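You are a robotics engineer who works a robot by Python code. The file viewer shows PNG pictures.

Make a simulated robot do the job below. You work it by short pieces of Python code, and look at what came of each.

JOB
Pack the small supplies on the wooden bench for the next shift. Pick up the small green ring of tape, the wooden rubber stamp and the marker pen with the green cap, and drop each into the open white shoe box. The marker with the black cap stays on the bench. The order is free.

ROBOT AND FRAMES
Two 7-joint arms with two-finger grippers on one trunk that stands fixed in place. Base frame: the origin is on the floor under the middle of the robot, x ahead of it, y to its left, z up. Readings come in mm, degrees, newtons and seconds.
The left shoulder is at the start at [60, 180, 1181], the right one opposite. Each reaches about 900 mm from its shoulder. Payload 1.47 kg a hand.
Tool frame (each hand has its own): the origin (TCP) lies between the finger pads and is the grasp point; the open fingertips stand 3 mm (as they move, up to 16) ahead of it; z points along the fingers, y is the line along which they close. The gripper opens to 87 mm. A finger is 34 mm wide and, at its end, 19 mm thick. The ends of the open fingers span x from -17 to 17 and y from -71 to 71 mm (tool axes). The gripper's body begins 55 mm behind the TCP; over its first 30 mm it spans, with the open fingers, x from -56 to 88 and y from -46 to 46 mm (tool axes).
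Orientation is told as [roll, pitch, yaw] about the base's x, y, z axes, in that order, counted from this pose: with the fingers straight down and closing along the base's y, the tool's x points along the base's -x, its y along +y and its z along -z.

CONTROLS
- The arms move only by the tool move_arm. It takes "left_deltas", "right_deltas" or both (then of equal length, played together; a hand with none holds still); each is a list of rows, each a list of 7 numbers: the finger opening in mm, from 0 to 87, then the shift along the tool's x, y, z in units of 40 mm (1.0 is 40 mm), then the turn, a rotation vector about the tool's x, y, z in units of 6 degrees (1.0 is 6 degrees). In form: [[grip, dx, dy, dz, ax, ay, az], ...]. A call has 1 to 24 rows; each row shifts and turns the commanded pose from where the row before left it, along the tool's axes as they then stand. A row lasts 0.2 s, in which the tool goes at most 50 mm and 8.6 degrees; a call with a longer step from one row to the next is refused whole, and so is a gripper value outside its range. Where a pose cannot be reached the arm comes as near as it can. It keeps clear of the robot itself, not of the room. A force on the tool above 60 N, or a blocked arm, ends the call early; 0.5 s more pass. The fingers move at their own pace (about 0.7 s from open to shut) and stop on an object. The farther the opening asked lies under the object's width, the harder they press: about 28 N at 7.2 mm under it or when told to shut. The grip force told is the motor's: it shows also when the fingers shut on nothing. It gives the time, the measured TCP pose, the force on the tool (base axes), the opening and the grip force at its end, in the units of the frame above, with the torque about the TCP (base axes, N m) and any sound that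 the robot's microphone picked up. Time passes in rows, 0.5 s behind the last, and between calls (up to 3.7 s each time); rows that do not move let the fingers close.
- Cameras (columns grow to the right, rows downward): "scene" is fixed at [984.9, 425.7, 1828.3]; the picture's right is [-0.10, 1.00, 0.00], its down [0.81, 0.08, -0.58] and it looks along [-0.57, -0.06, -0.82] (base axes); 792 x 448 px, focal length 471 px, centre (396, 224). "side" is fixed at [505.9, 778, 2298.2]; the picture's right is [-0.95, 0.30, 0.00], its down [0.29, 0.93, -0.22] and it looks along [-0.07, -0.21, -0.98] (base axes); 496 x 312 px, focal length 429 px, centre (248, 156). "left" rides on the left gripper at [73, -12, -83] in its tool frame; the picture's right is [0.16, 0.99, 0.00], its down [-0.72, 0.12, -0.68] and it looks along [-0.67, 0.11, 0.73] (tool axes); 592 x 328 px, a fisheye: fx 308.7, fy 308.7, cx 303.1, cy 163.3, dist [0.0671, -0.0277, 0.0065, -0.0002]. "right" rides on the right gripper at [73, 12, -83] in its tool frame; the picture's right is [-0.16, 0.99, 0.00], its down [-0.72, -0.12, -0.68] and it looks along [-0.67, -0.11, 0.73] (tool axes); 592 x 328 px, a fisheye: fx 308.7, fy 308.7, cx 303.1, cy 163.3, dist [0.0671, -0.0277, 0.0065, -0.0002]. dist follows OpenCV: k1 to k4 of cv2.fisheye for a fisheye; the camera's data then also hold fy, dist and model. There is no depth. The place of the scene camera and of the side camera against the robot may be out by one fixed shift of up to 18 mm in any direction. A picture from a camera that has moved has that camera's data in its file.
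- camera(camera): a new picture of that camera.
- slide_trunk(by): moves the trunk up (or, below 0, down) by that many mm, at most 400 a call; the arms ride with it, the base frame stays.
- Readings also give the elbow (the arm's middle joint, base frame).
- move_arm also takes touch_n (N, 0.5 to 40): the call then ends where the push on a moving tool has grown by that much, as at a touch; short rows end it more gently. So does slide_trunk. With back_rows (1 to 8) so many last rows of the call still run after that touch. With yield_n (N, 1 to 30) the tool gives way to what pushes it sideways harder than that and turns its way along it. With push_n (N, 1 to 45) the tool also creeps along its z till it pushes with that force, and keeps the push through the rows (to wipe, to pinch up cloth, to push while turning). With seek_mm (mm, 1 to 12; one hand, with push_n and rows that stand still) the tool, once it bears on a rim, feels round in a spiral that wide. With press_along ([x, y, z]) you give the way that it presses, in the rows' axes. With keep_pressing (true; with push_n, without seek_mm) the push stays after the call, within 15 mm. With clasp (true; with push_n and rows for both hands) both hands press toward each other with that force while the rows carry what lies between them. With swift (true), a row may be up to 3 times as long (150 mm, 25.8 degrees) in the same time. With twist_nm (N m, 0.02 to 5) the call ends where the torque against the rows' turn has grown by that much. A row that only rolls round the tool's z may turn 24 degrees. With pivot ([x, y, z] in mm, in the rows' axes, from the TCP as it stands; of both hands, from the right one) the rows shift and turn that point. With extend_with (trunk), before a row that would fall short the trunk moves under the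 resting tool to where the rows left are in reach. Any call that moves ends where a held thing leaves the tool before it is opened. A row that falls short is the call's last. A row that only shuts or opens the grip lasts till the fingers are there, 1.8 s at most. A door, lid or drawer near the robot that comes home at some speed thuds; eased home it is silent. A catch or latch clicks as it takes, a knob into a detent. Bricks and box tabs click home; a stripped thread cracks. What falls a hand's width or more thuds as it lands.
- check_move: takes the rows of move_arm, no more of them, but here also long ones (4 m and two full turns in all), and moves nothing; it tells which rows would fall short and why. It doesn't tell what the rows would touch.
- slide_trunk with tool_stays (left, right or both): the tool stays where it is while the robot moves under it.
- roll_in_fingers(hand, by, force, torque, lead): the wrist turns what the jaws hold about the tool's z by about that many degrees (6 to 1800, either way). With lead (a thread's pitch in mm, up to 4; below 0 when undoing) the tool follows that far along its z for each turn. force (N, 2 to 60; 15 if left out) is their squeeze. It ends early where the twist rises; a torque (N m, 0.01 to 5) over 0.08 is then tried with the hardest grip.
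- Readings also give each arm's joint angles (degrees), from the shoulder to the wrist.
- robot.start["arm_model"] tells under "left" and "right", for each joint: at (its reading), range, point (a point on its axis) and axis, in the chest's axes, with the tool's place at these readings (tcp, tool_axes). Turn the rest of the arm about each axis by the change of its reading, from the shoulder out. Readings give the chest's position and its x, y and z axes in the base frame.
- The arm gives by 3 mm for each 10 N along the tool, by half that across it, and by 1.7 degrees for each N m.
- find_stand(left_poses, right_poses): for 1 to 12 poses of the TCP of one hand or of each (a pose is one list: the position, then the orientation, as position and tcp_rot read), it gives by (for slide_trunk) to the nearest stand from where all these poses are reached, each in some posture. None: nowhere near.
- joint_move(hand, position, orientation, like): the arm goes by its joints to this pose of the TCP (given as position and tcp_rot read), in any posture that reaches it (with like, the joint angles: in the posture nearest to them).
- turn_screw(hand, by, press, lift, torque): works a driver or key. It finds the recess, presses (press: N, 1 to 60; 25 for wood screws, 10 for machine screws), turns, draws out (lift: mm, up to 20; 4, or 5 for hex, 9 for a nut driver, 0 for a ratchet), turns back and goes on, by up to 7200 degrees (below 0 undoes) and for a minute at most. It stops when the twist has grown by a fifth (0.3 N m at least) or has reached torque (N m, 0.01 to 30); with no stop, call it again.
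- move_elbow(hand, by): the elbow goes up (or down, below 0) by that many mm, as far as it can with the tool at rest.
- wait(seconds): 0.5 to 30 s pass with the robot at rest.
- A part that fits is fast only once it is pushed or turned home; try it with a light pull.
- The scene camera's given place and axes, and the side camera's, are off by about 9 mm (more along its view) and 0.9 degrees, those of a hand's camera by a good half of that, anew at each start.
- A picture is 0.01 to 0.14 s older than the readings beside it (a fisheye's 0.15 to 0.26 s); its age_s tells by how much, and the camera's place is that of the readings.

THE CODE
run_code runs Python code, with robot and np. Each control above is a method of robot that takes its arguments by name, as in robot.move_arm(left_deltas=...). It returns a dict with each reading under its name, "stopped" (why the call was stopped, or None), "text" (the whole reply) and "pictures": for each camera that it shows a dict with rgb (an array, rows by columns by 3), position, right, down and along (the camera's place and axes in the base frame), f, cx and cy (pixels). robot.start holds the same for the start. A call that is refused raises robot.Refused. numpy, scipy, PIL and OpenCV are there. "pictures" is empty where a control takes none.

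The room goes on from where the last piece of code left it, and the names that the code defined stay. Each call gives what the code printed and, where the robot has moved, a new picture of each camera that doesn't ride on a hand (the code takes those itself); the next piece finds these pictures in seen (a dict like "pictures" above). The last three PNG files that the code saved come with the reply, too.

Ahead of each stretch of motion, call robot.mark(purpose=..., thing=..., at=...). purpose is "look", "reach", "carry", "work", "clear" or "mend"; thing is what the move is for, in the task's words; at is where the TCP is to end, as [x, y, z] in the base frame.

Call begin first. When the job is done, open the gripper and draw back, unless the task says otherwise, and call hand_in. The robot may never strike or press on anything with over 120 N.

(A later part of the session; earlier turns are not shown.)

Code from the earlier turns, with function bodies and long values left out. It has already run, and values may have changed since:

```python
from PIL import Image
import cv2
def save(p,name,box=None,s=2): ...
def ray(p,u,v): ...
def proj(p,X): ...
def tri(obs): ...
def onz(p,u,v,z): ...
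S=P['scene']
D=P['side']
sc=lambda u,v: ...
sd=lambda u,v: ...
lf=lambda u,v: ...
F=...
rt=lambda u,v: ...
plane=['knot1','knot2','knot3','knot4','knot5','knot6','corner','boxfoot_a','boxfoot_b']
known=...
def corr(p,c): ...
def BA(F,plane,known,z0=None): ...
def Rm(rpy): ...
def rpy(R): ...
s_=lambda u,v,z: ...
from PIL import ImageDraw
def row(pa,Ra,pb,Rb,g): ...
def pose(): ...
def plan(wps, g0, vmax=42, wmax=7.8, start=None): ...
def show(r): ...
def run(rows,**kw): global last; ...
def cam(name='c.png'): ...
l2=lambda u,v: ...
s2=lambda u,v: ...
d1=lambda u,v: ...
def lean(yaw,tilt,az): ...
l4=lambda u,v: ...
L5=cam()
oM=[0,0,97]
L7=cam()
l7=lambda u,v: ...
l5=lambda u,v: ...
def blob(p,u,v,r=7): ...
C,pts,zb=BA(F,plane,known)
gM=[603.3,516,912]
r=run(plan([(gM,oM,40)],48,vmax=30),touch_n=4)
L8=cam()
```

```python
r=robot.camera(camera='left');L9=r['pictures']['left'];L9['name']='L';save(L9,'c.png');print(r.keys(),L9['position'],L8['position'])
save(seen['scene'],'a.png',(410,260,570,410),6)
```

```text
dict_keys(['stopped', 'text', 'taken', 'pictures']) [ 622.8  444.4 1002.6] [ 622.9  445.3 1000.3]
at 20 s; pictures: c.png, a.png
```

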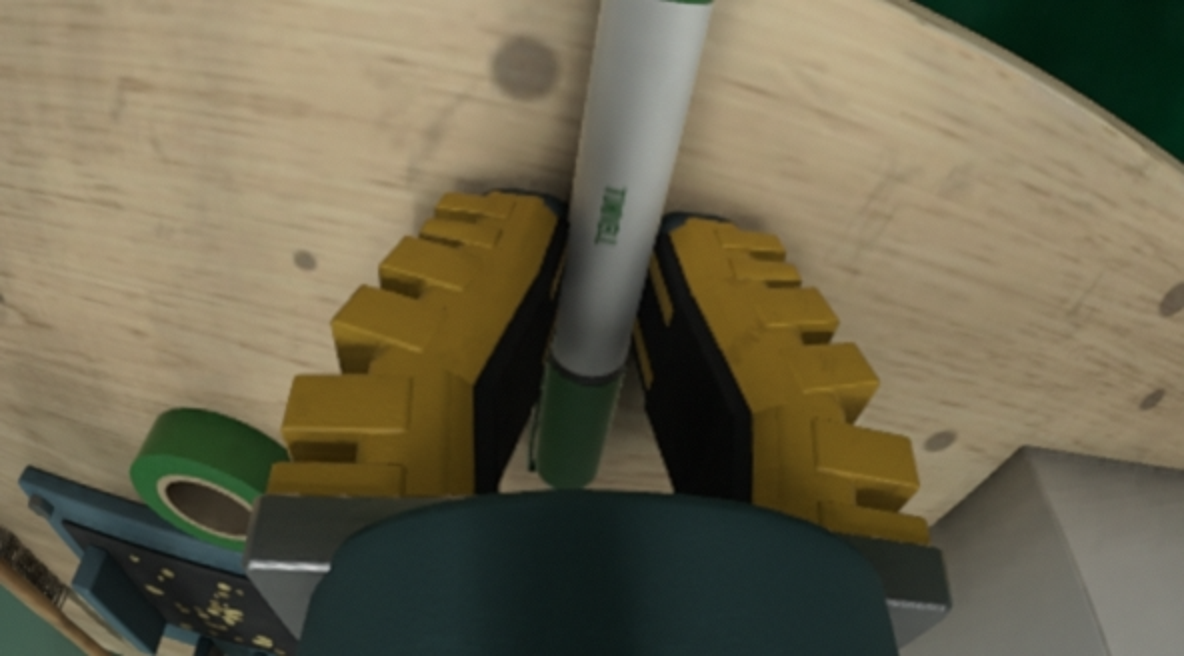

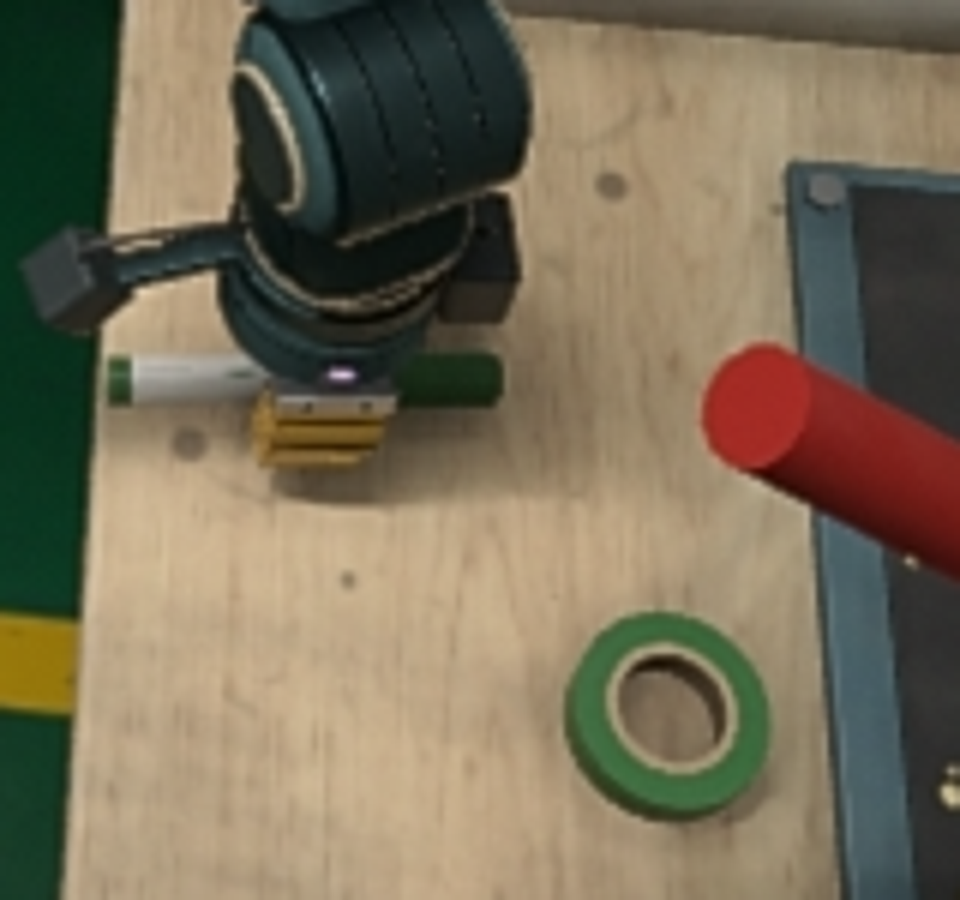

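```python
dM=[323,717,930];oD=[0,0,90]
rows=plan([([596,519,990],[0,0,96.5],0),([520,585,1068],[0,0,95],0),([385,682,1074],[0,0,92],0),([326,715,1030],oD,0),(dM,oD,0)],0)
ck=robot.check_move(left_deltas=rows)['text'];print(len(rows),ck);assert 'every row' in ck
robot.mark(purpose='carry',thing='marker pen with the green cap',at=dM)
run(rows)
L10=cam()
```

```text
16 every row is in reach
{'stopped': None, 'time': 23.9, 'left_position': [322.4, 715.9, 926.3], 'left_tcp_rot': [0.1, 0.0, 90.3], 'left_contact_force': [0.2, -0.1, -0.1], 'left_finger_gap': 3.7, 'left_grip_force': 30.7, 'left_joint angles': [57.2, 42.4, -10.5, 75.2, -2.5, 44.7, 27.9], 'left_elbow': [203.2, 484.2, 1329.3], 'chest position': [28.9, 0.3, 1181.1]}
   left joints allow a turn about the tool's z of: [230.0, -180.0]
at 24 s; pictures: scene, side, c.png
```

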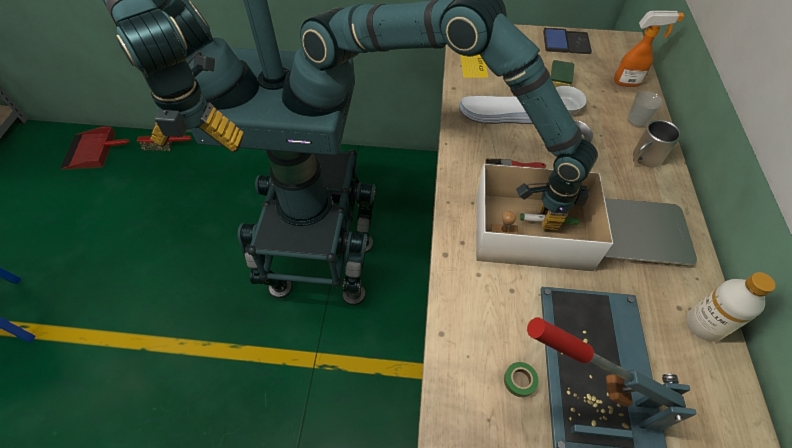

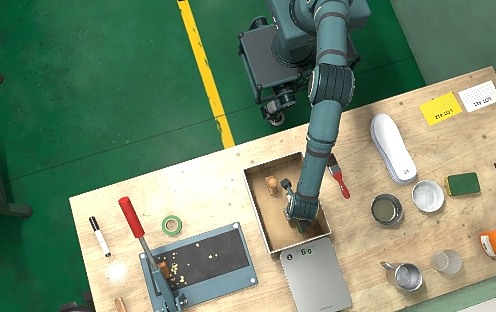

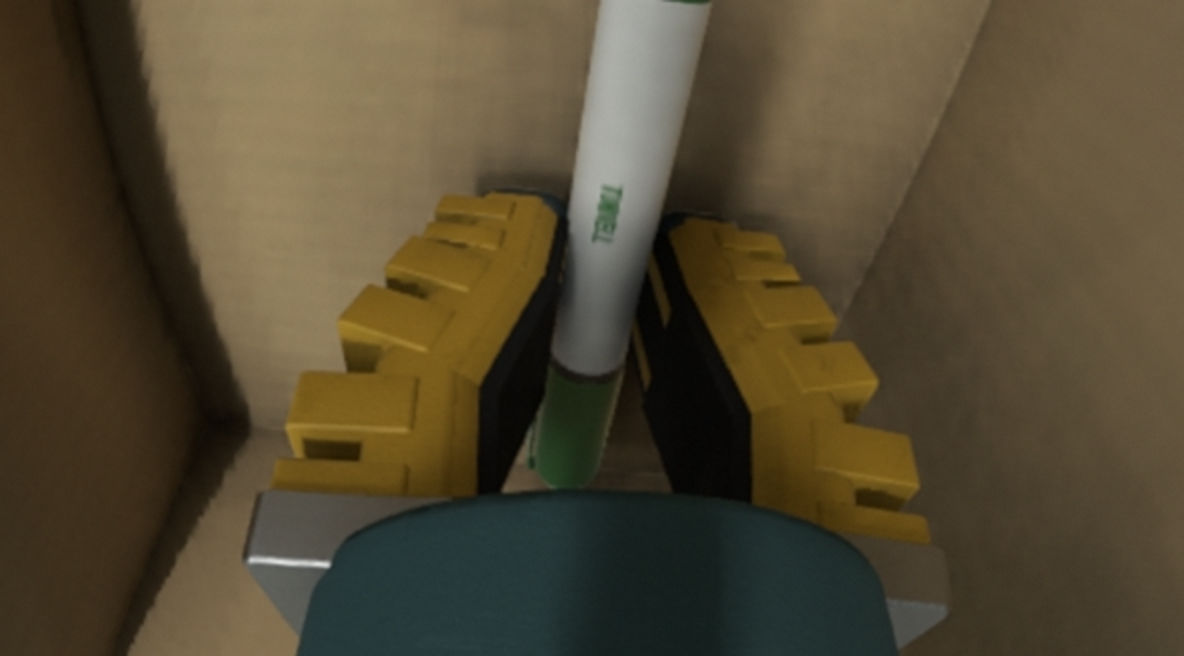

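```python
oT=[0,-36,45];zT=Rm(oT)[:,2];gT=np.array([708.7,636,922.])
robot.mark(purpose='clear',thing='marker pen with the green cap',at=[328,714,1045])
run([[34,0,0,0,0,0,0]]+plan([([328,714,1045],oD,34)],34))
rows=plan([([450,672,1068],[0,-13,74],50),([595,615,1035],[0,-30,53],75),(gT-48*zT,oT,83)],34)
ck=robot.check_move(left_deltas=rows+[[83,0,0,52/40,0,0,0]])['text'];print(len(rows),ck);assert 'every row' in ck
robot.mark(purpose='reach',thing='small green ring of tape',at=gT.tolist())
run(rows)
L11=cam()
```

```text
{'stopped': None, 'time': 26.1, 'left_position': [327.1, 714.7, 1044.4], 'left_tcp_rot': [0.1, -0.1, 90.3], 'left_contact_force': [0.7, 0.1, 0.9], 'left_finger_gap': 35.5, 'left_grip_force': 4.3, 'left_joint angles': [53.3, 31.3, -12.1, 75.4, -3.5, 55.9, 29.1], 'left_elbow': [186.1, 450.8, 1395.3], 'chest position': [28.9, 0.1, 1181.1]}
   left joints allow a turn about the tool's z of: [220.0, -180.0]
12 every row is in reach
{'stopped': None, 'time': 29.1, 'left_position': [688.6, 613.5, 960.9], 'left_tcp_rot': [-0.6, -35.9, 45.3], 'left_contact_force': [0.3, -0.6, -0.6], 'left_finger_gap': 84.4, 'left_grip_force': 0.7, 'left_joint angles': [27.7, 58.7, -12.0, 55.0, -31.0, 22.5, 34.5], 'left_elbow': [351.7, 385.4, 1275.6], 'chest position': [29.1, 0.2, 1181.6]}
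   left joints allow a turn about the tool's z of: [220.0, -190.0]
at 29 s; pictures: scene, side, c.png
```

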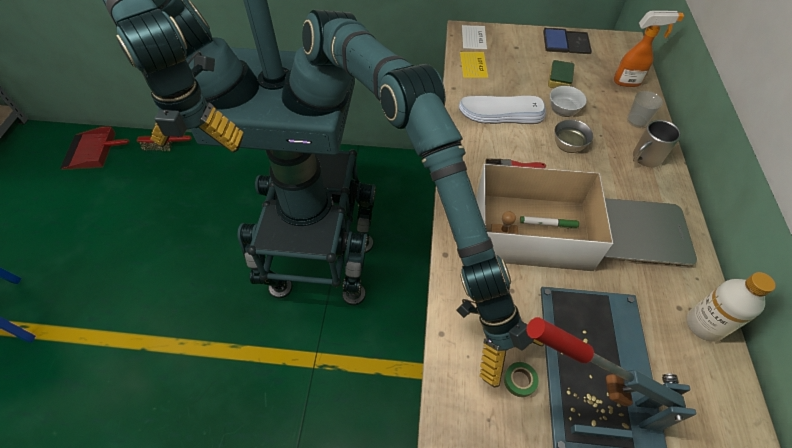

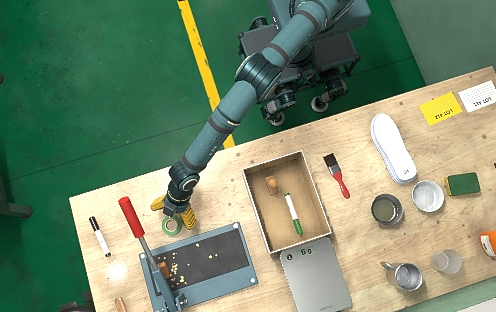

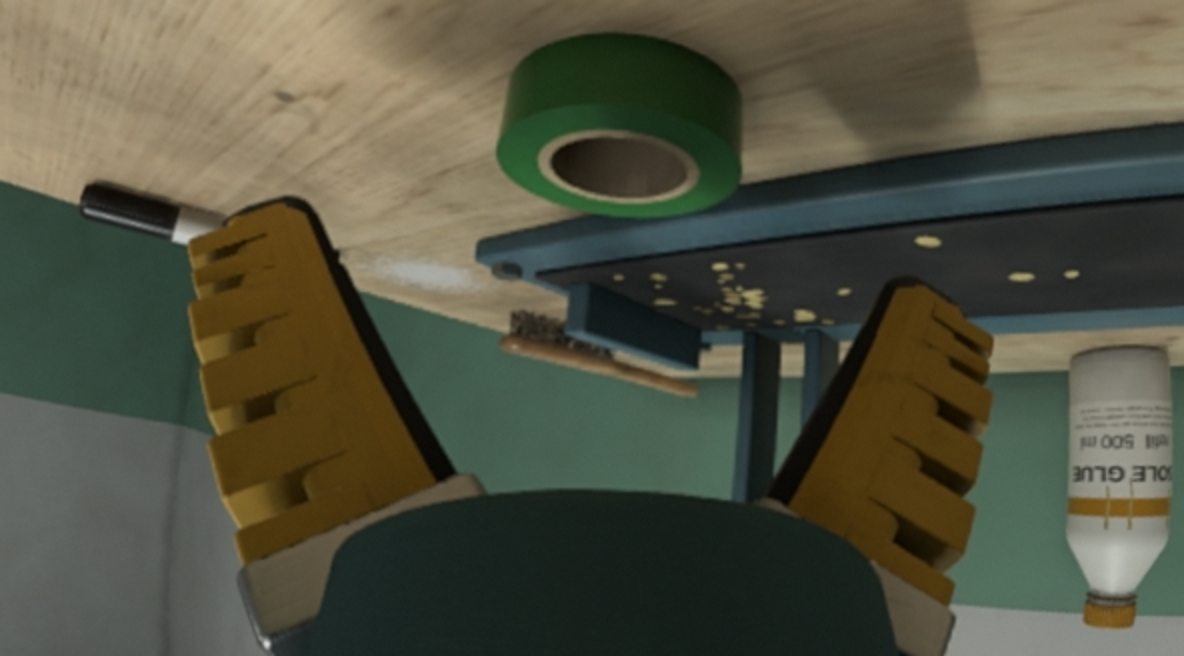

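```python
L11=cam()
l11=lambda u,v:(L11,u/2-.5,v/2-.5)
F['tape'].append(l11(619,170));F['knot6'].append(l11(286,97))
C,pts,zb=BA(F,plane,known,z0=898.5)
q=corr(L11,C['L']);im=Image.open('c.png');dr=ImageDraw.Draw(im)
for z in (zb,pts['tape'][2]):
    for a in np.linspace(0,2*np.pi,40):
        u,v=proj(q,[pts['tape'][0]+32*np.cos(a),pts['tape'][1]+32*np.sin(a),z])*2+1;dr.ellipse((u-1.5,v-1.5,u+1.5,v+1.5),fill='red')
im.save('c.png')
p,R=pose();print(R.T@(pts['tape']-p))
```

```text
cost 71.42895100692041 z 898.226744973583 0.819334993846776 shift [10.1 -1.3 -7.7]
S [-5.1  16.47 -3.78 -0.51 -0.04 -0.3 ]
D [-8.83  5.39 11.61 -0.2   0.73  0.26]
L [-0.15 -1.27 -6.66 -0.46 -0.11  0.13]
R [ 3.45  4.28 -0.45 -0.47  0.47  0.4 ]
mk_tail [550.6 429.  907.9] [0.8 0.7 1.4] [0.4, 0.2, 0.3, 0.2]
mk_cap [529.6 563.5 905.9] [0.8 0.7 1.8] [0.3, 0.3, 0.2]
knob [666.8 536.4 959.4] [0.6 0.5 1. ] [0.3, 0.6, 0.4, 1.3, 1.3]
tape [707.5 634.4 916.8] [0.7 0.6 0.9] [0.4, 0.5, 0.8, 1.1, 0.5]
knot1 [628.  478.9 898.2] [0.5 0.4 0.9] [0.5, 0.2, 0.2, 0.2, 0.1]
knot2 [513.7 626.9 898.3] [0.5 0.5 0.8] [0.3, 0.2, 0.2, 0.4, 1.9, 0.5]
knot3 [437.9 479.  898.1] [0.6 0.5 0.9] [0.3, 0.3, 0.1, 0.8, 1.4]
knot4 [481.7 554.3 898.3] [0.5 0.4 0.9] [0.2, 0.2, 0.3, 0.2, 0.3, 0.4]
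knot5 [401.2 517.1 898.2] [0.8 0.5 0.9] [0.4, 0.4, 0.7, 0.9]
bolt1 [516.7 698.6 915.3] [0.8 0.8 1.9] [0.2, 0.5, 0.2]
bolt2 [515.3 874.1 910.5] [0.9 1.1 2. ] [0.1, 0.2, 0.1]
bolt3 [817.4 699.4 913.8] [1.1 0.9 1.8] [0.1, 0.5, 0.4]
box_a [ 443.4  552.2 1011.7] [0.7 0.6 1.6] [0.2, 0.4, 0.1]
box_b [ 445.3  808.9 1011.7] [0.8 1.1 1.8] [0.5, 0.8, 0.9]
box_c [ 255.8  810.7 1010.4] [2.1 1.5 3.3] [0.1, 0.2]
box_d [ 256.7  552.2 1011.5] [2.2 1.2 3.2] [0.0, 0.0]
lever_top [ 752.2  576.6 1255.4] [1.7 1.4 3.1] [0.1, 0.2]
lever_low [ 753.   667.7 1186.8] [1.5 1.5 3.1] [0.3, 0.7]
corner [1001.1  448.5  898.2] [1.9 1.4 0.9] [0.4, 0.4]
knot6 [787.  574.7 898.2] [0.7 0.4 0.9] [0.5, 0.1, 0.5, 0.3, 0.9, 0.4, 2.8, 0.2]
mk_logo [544.8 474.8 912.1] [0.9 0.8 1.8] [0.3, 0.2]
bk_cap [946.2 532.1 906.8] [2.1 1.2 2.2] [0.7, 0.7, 0.7]
bk_tail [921.4 666.2 906.7] [1.5 1.1 1.3] [0.2, 0.7, 0.4, 0.3]
boxfoot_a [445.2 550.9 898.2] [1.5 1.2 0.9] [0.0]
boxfoot_b [443.3 813.6 898.2] [1.6 1.4 0.9] [0.0]
mk2_tail [613.8 449.8 913.4] [1.4 1.  3.7] [0.0, 0.1]
mk2_cap [597.2 584.3 909. ] [1.4 1.  3.6] [0.1, 0.2]
mk2_logo [607.1 495.  913.8] [0.5 0.4 1. ] [0.4, 0.3, 1.1, 0.9]
[ 3.09523215  1.82964978 52.20014996]
at 29 s; pictures: c.png
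```

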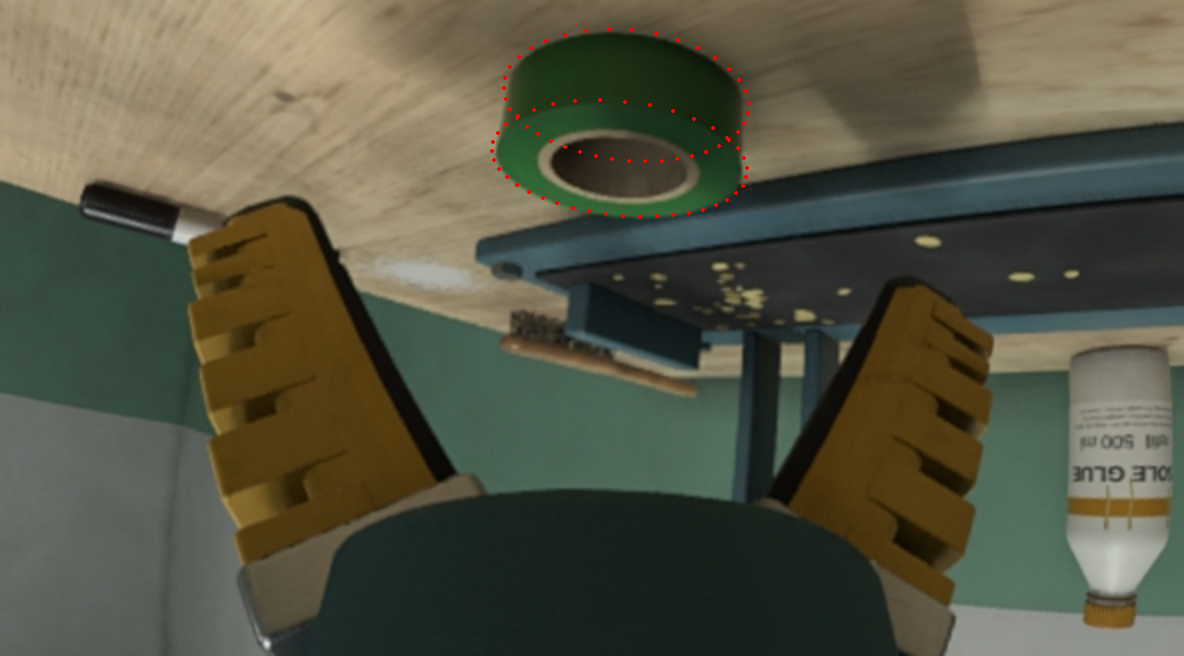

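```python
gT=np.array([709.3,636.2,920.5])
r=run(plan([(gT,oT,80)],83,vmax=28)+[[50,0,0,0,0,0,0]])
L12=cam()
```

```text
{'stopped': None, 'time': 31.0, 'left_position': [709.2, 637.6, 921.0], 'left_tcp_rot': [0.1, -35.9, 44.7], 'left_contact_force': [-1.3, 0.1, 0.9], 'left_finger_gap': 58.3, 'left_grip_force': 20.0, 'left_joint angles': [32.4, 70.7, -6.9, 34.9, -28.9, 29.6, 27.5], 'left_elbow': [356.5, 391.8, 1194.2], 'chest position': [29.0, 0.2, 1181.6]}
   left joints allow a turn about the tool's z of: [210.0, -160.0]
at 31 s; pictures: scene, side, c.png
```

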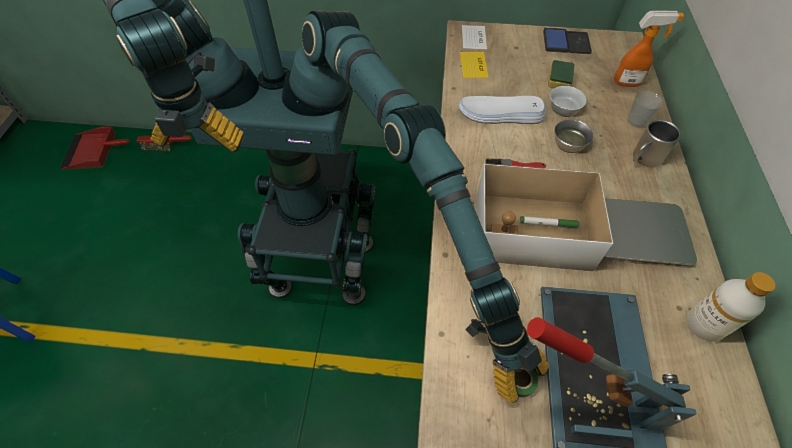

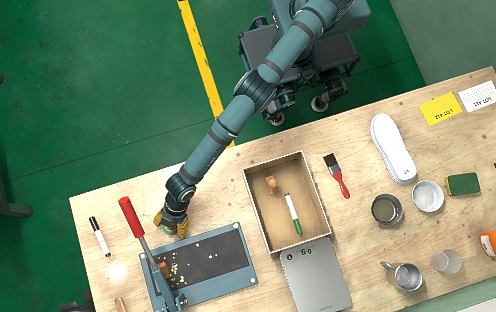

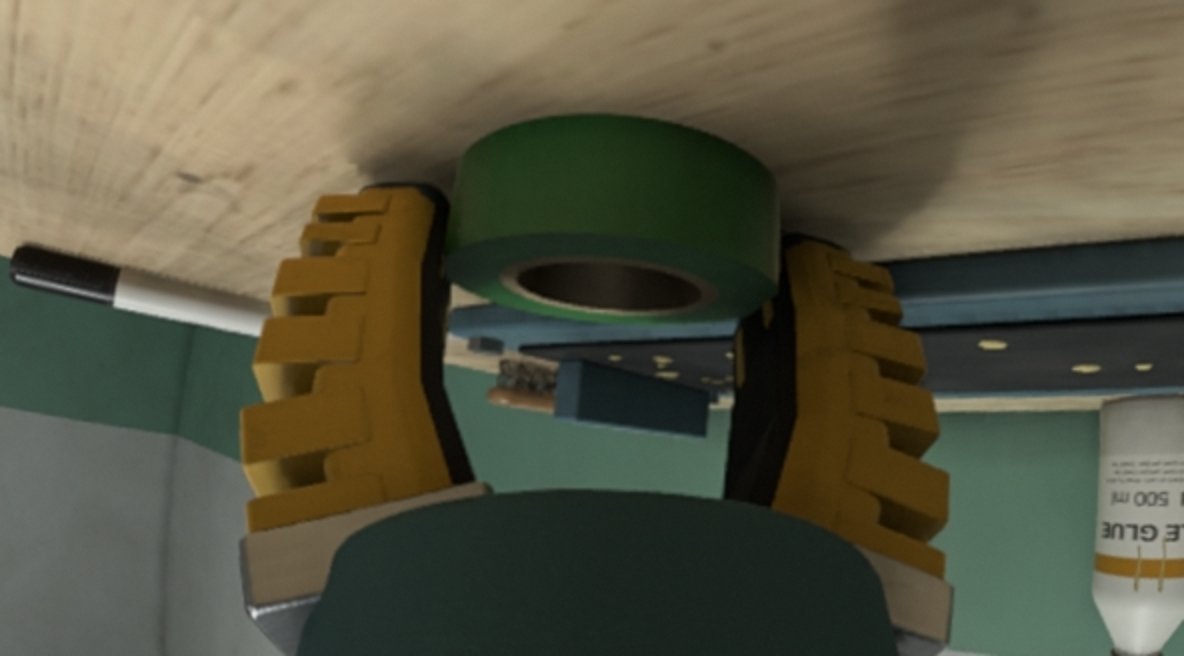

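```python
Dc=corr(D,C['D']);a,b=onz(Dc,286.5,193,910),onz(Dc,299,235,910);print('marker in box',a.round(),b.round())
oE=[0,-15,40];dT=[377,733,941]
rows=plan([([690,628,985],oT,50),([570,650,1072],[0,-27,43],50),([430,712,1085],[0,-17,40],50),([379,731,1035],oE,50),(dT,oE,50)],50)
ck=robot.check_move(left_deltas=rows)['text'];print(len(rows),ck);assert 'every row' in ck and max(a[0],b[0])<340
robot.mark(purpose='carry',thing='small green ring of tape',at=dT)
run(rows)
L13=cam()
```

```text
marker in box [327. 652. 910.] [333. 790. 910.]
16 every row is in reach
{'stopped': None, 'time': 34.7, 'left_position': [379.6, 732.5, 942.6], 'left_tcp_rot': [0.2, -15.4, 40.0], 'left_contact_force': [-0.3, -0.2, 0.3], 'left_finger_gap': 59.1, 'left_grip_force': 27.0, 'left_joint angles': [64.5, 40.5, 5.7, 77.8, -14.2, 30.5, -13.1], 'left_elbow': [176.6, 487.7, 1337.3], 'chest position': [29.0, 0.3, 1181.6]}
   left joints allow a turn about the tool's z of: [190.0, -230.0]
at 35 s; pictures: scene, side, c.png
```

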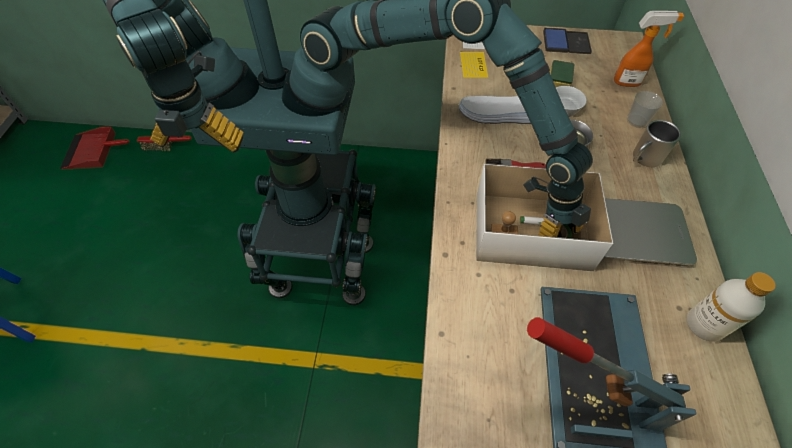

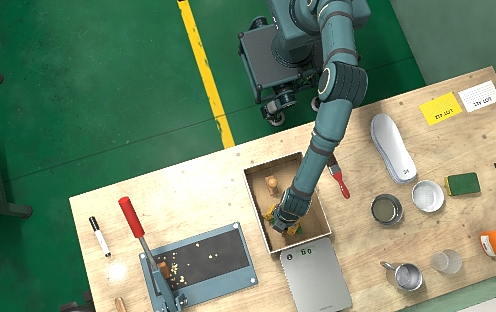

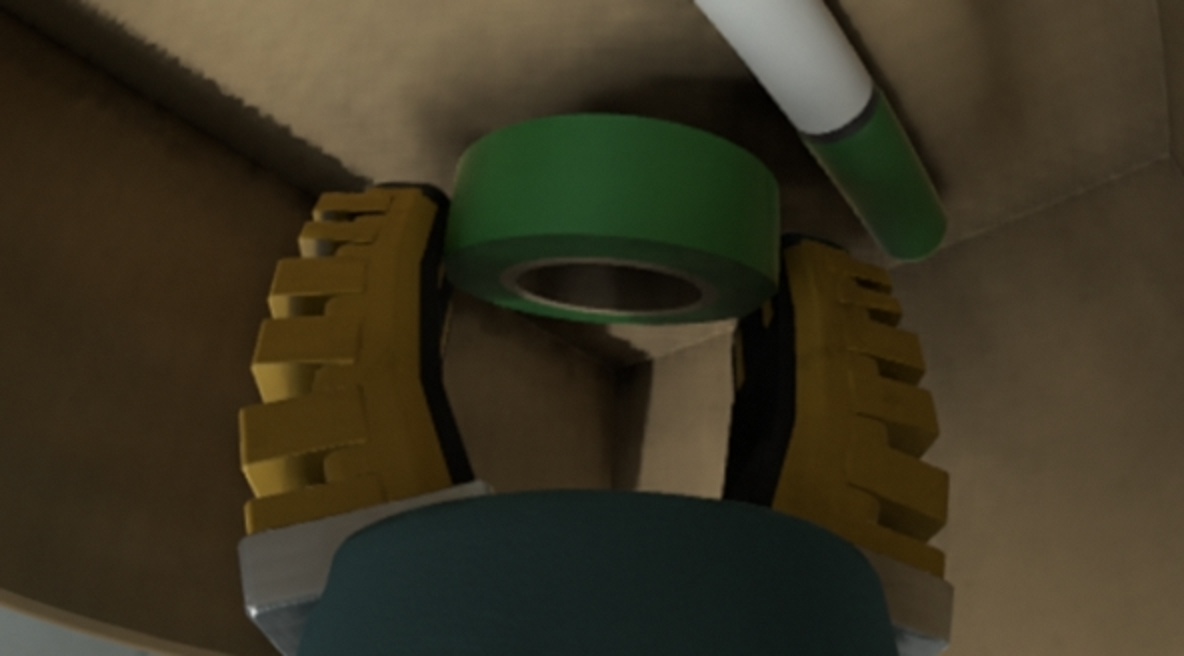

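```python
end=[355,560,1170]
rows=[[72,0,0,0,0,0,0]]+plan([([376,730,1055],oE,72),(end,[0,-5,40],87)],72)
ck=robot.check_move(left_deltas=rows)['text'];print(len(rows),ck);assert 'every row' in ck
robot.mark(purpose='clear',thing='small green ring of tape',at=end)
run(rows)
L14=cam()
Se=robot.camera(camera='scene')['pictures']['scene'];De=robot.camera(camera='side')['pictures']['side']
save(De,'a.png',(60,110,360,312),4)
Image.fromarray(np.clip(np.abs(Se['rgb'].astype(int)-S['rgb'])*2,0,255).astype(np.uint8)).resize((1188,672)).save('b.png')
```

```text
11 every row is in reach
{'stopped': None, 'time': 37.9, 'left_position': [355.0, 560.5, 1170.7], 'left_tcp_rot': [-0.3, -4.9, 40.1], 'left_contact_force': [-0.5, 0.1, 0.2], 'left_finger_gap': 85.0, 'left_grip_force': 0.7, 'left_joint angles': [53.6, 5.1, 8.9, 101.9, -17.3, 54.9, 2.3], 'left_elbow': [106.6, 351.0, 1500.8], 'chest position': [29.0, 0.3, 1181.7]}
   left joints allow a turn about the tool's z of: [170.0, -170.0]
at 38 s; pictures: scene, side, c.png, a.png, b.png
```

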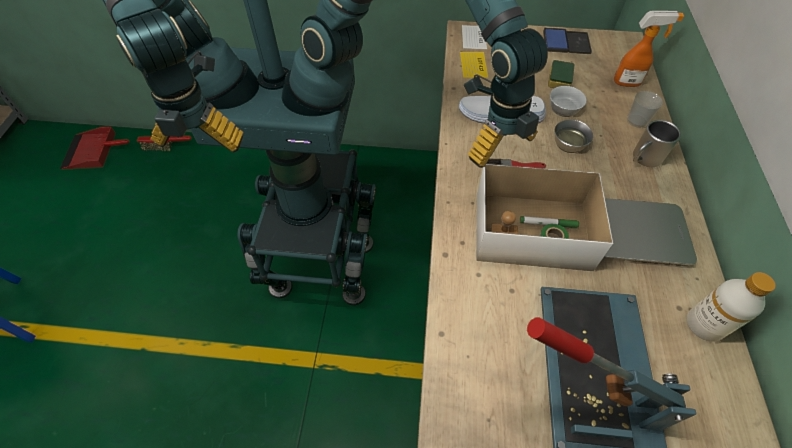

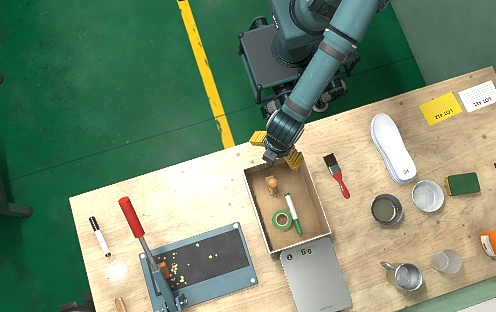

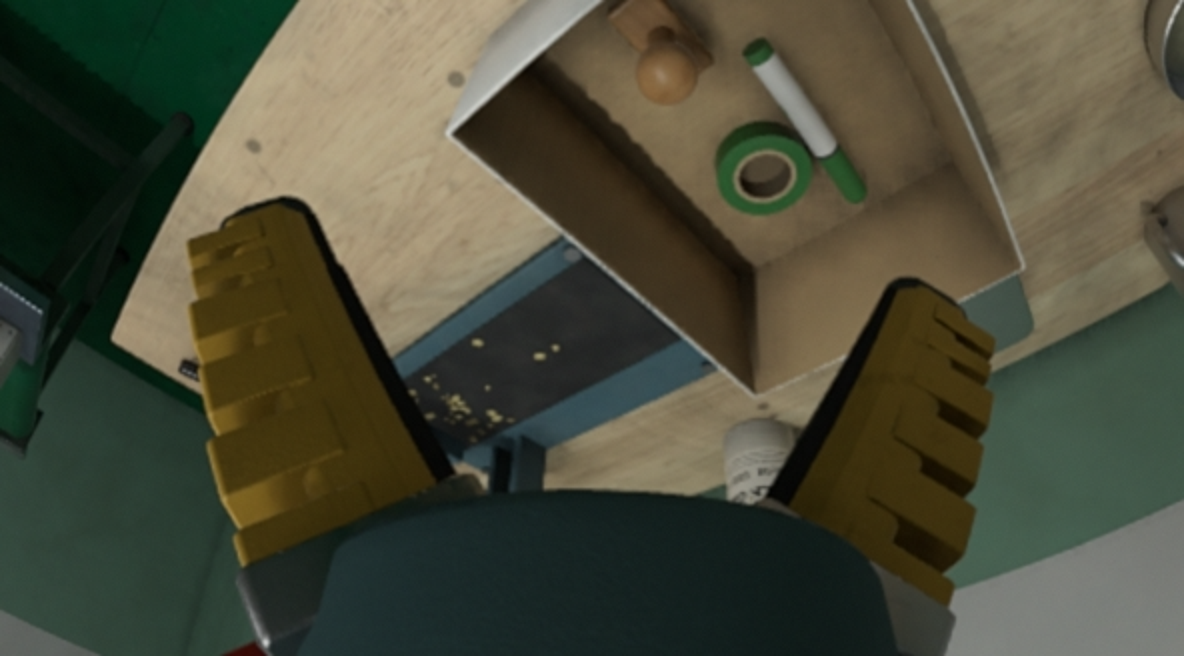

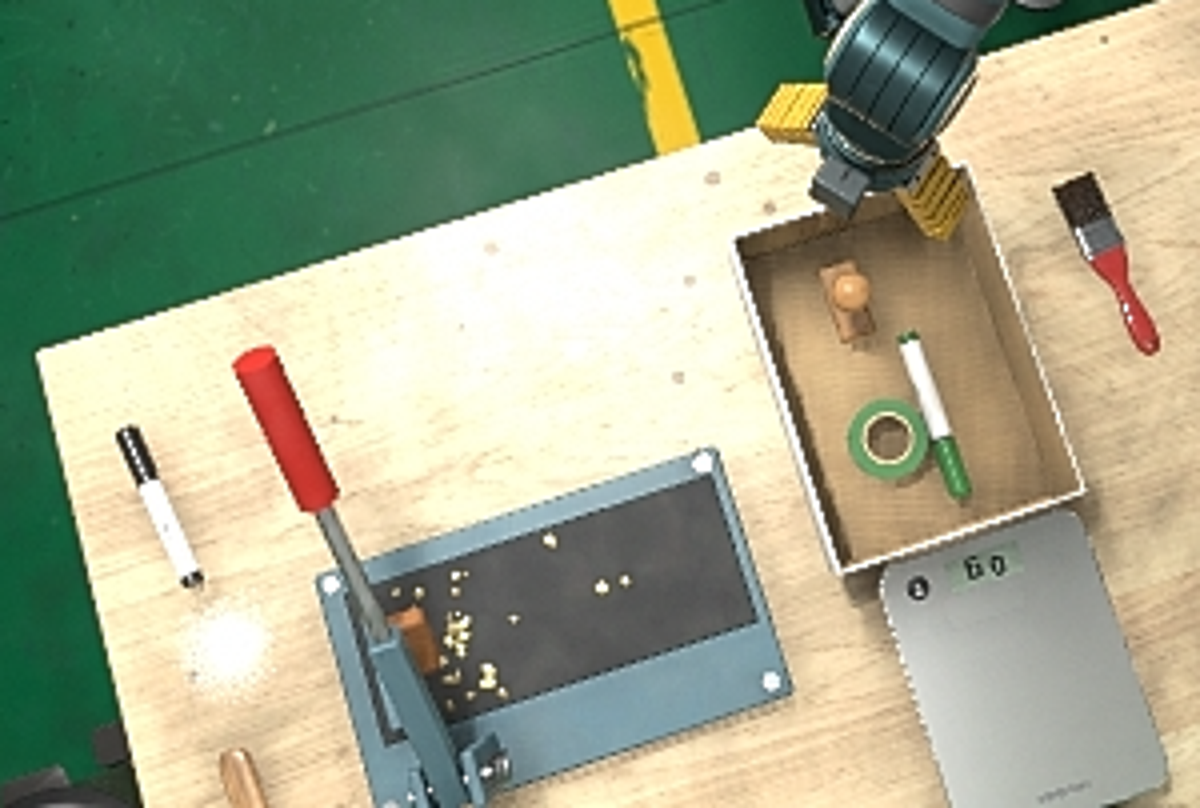

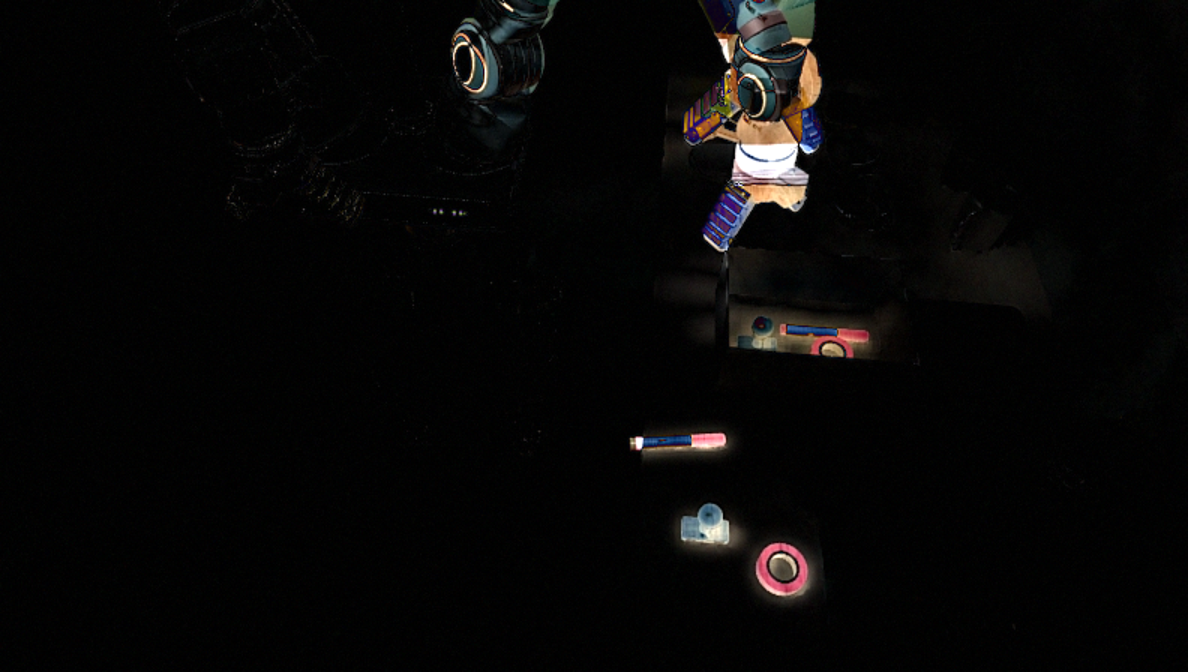

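Request:
hand_in()

```text
Handed in.
```

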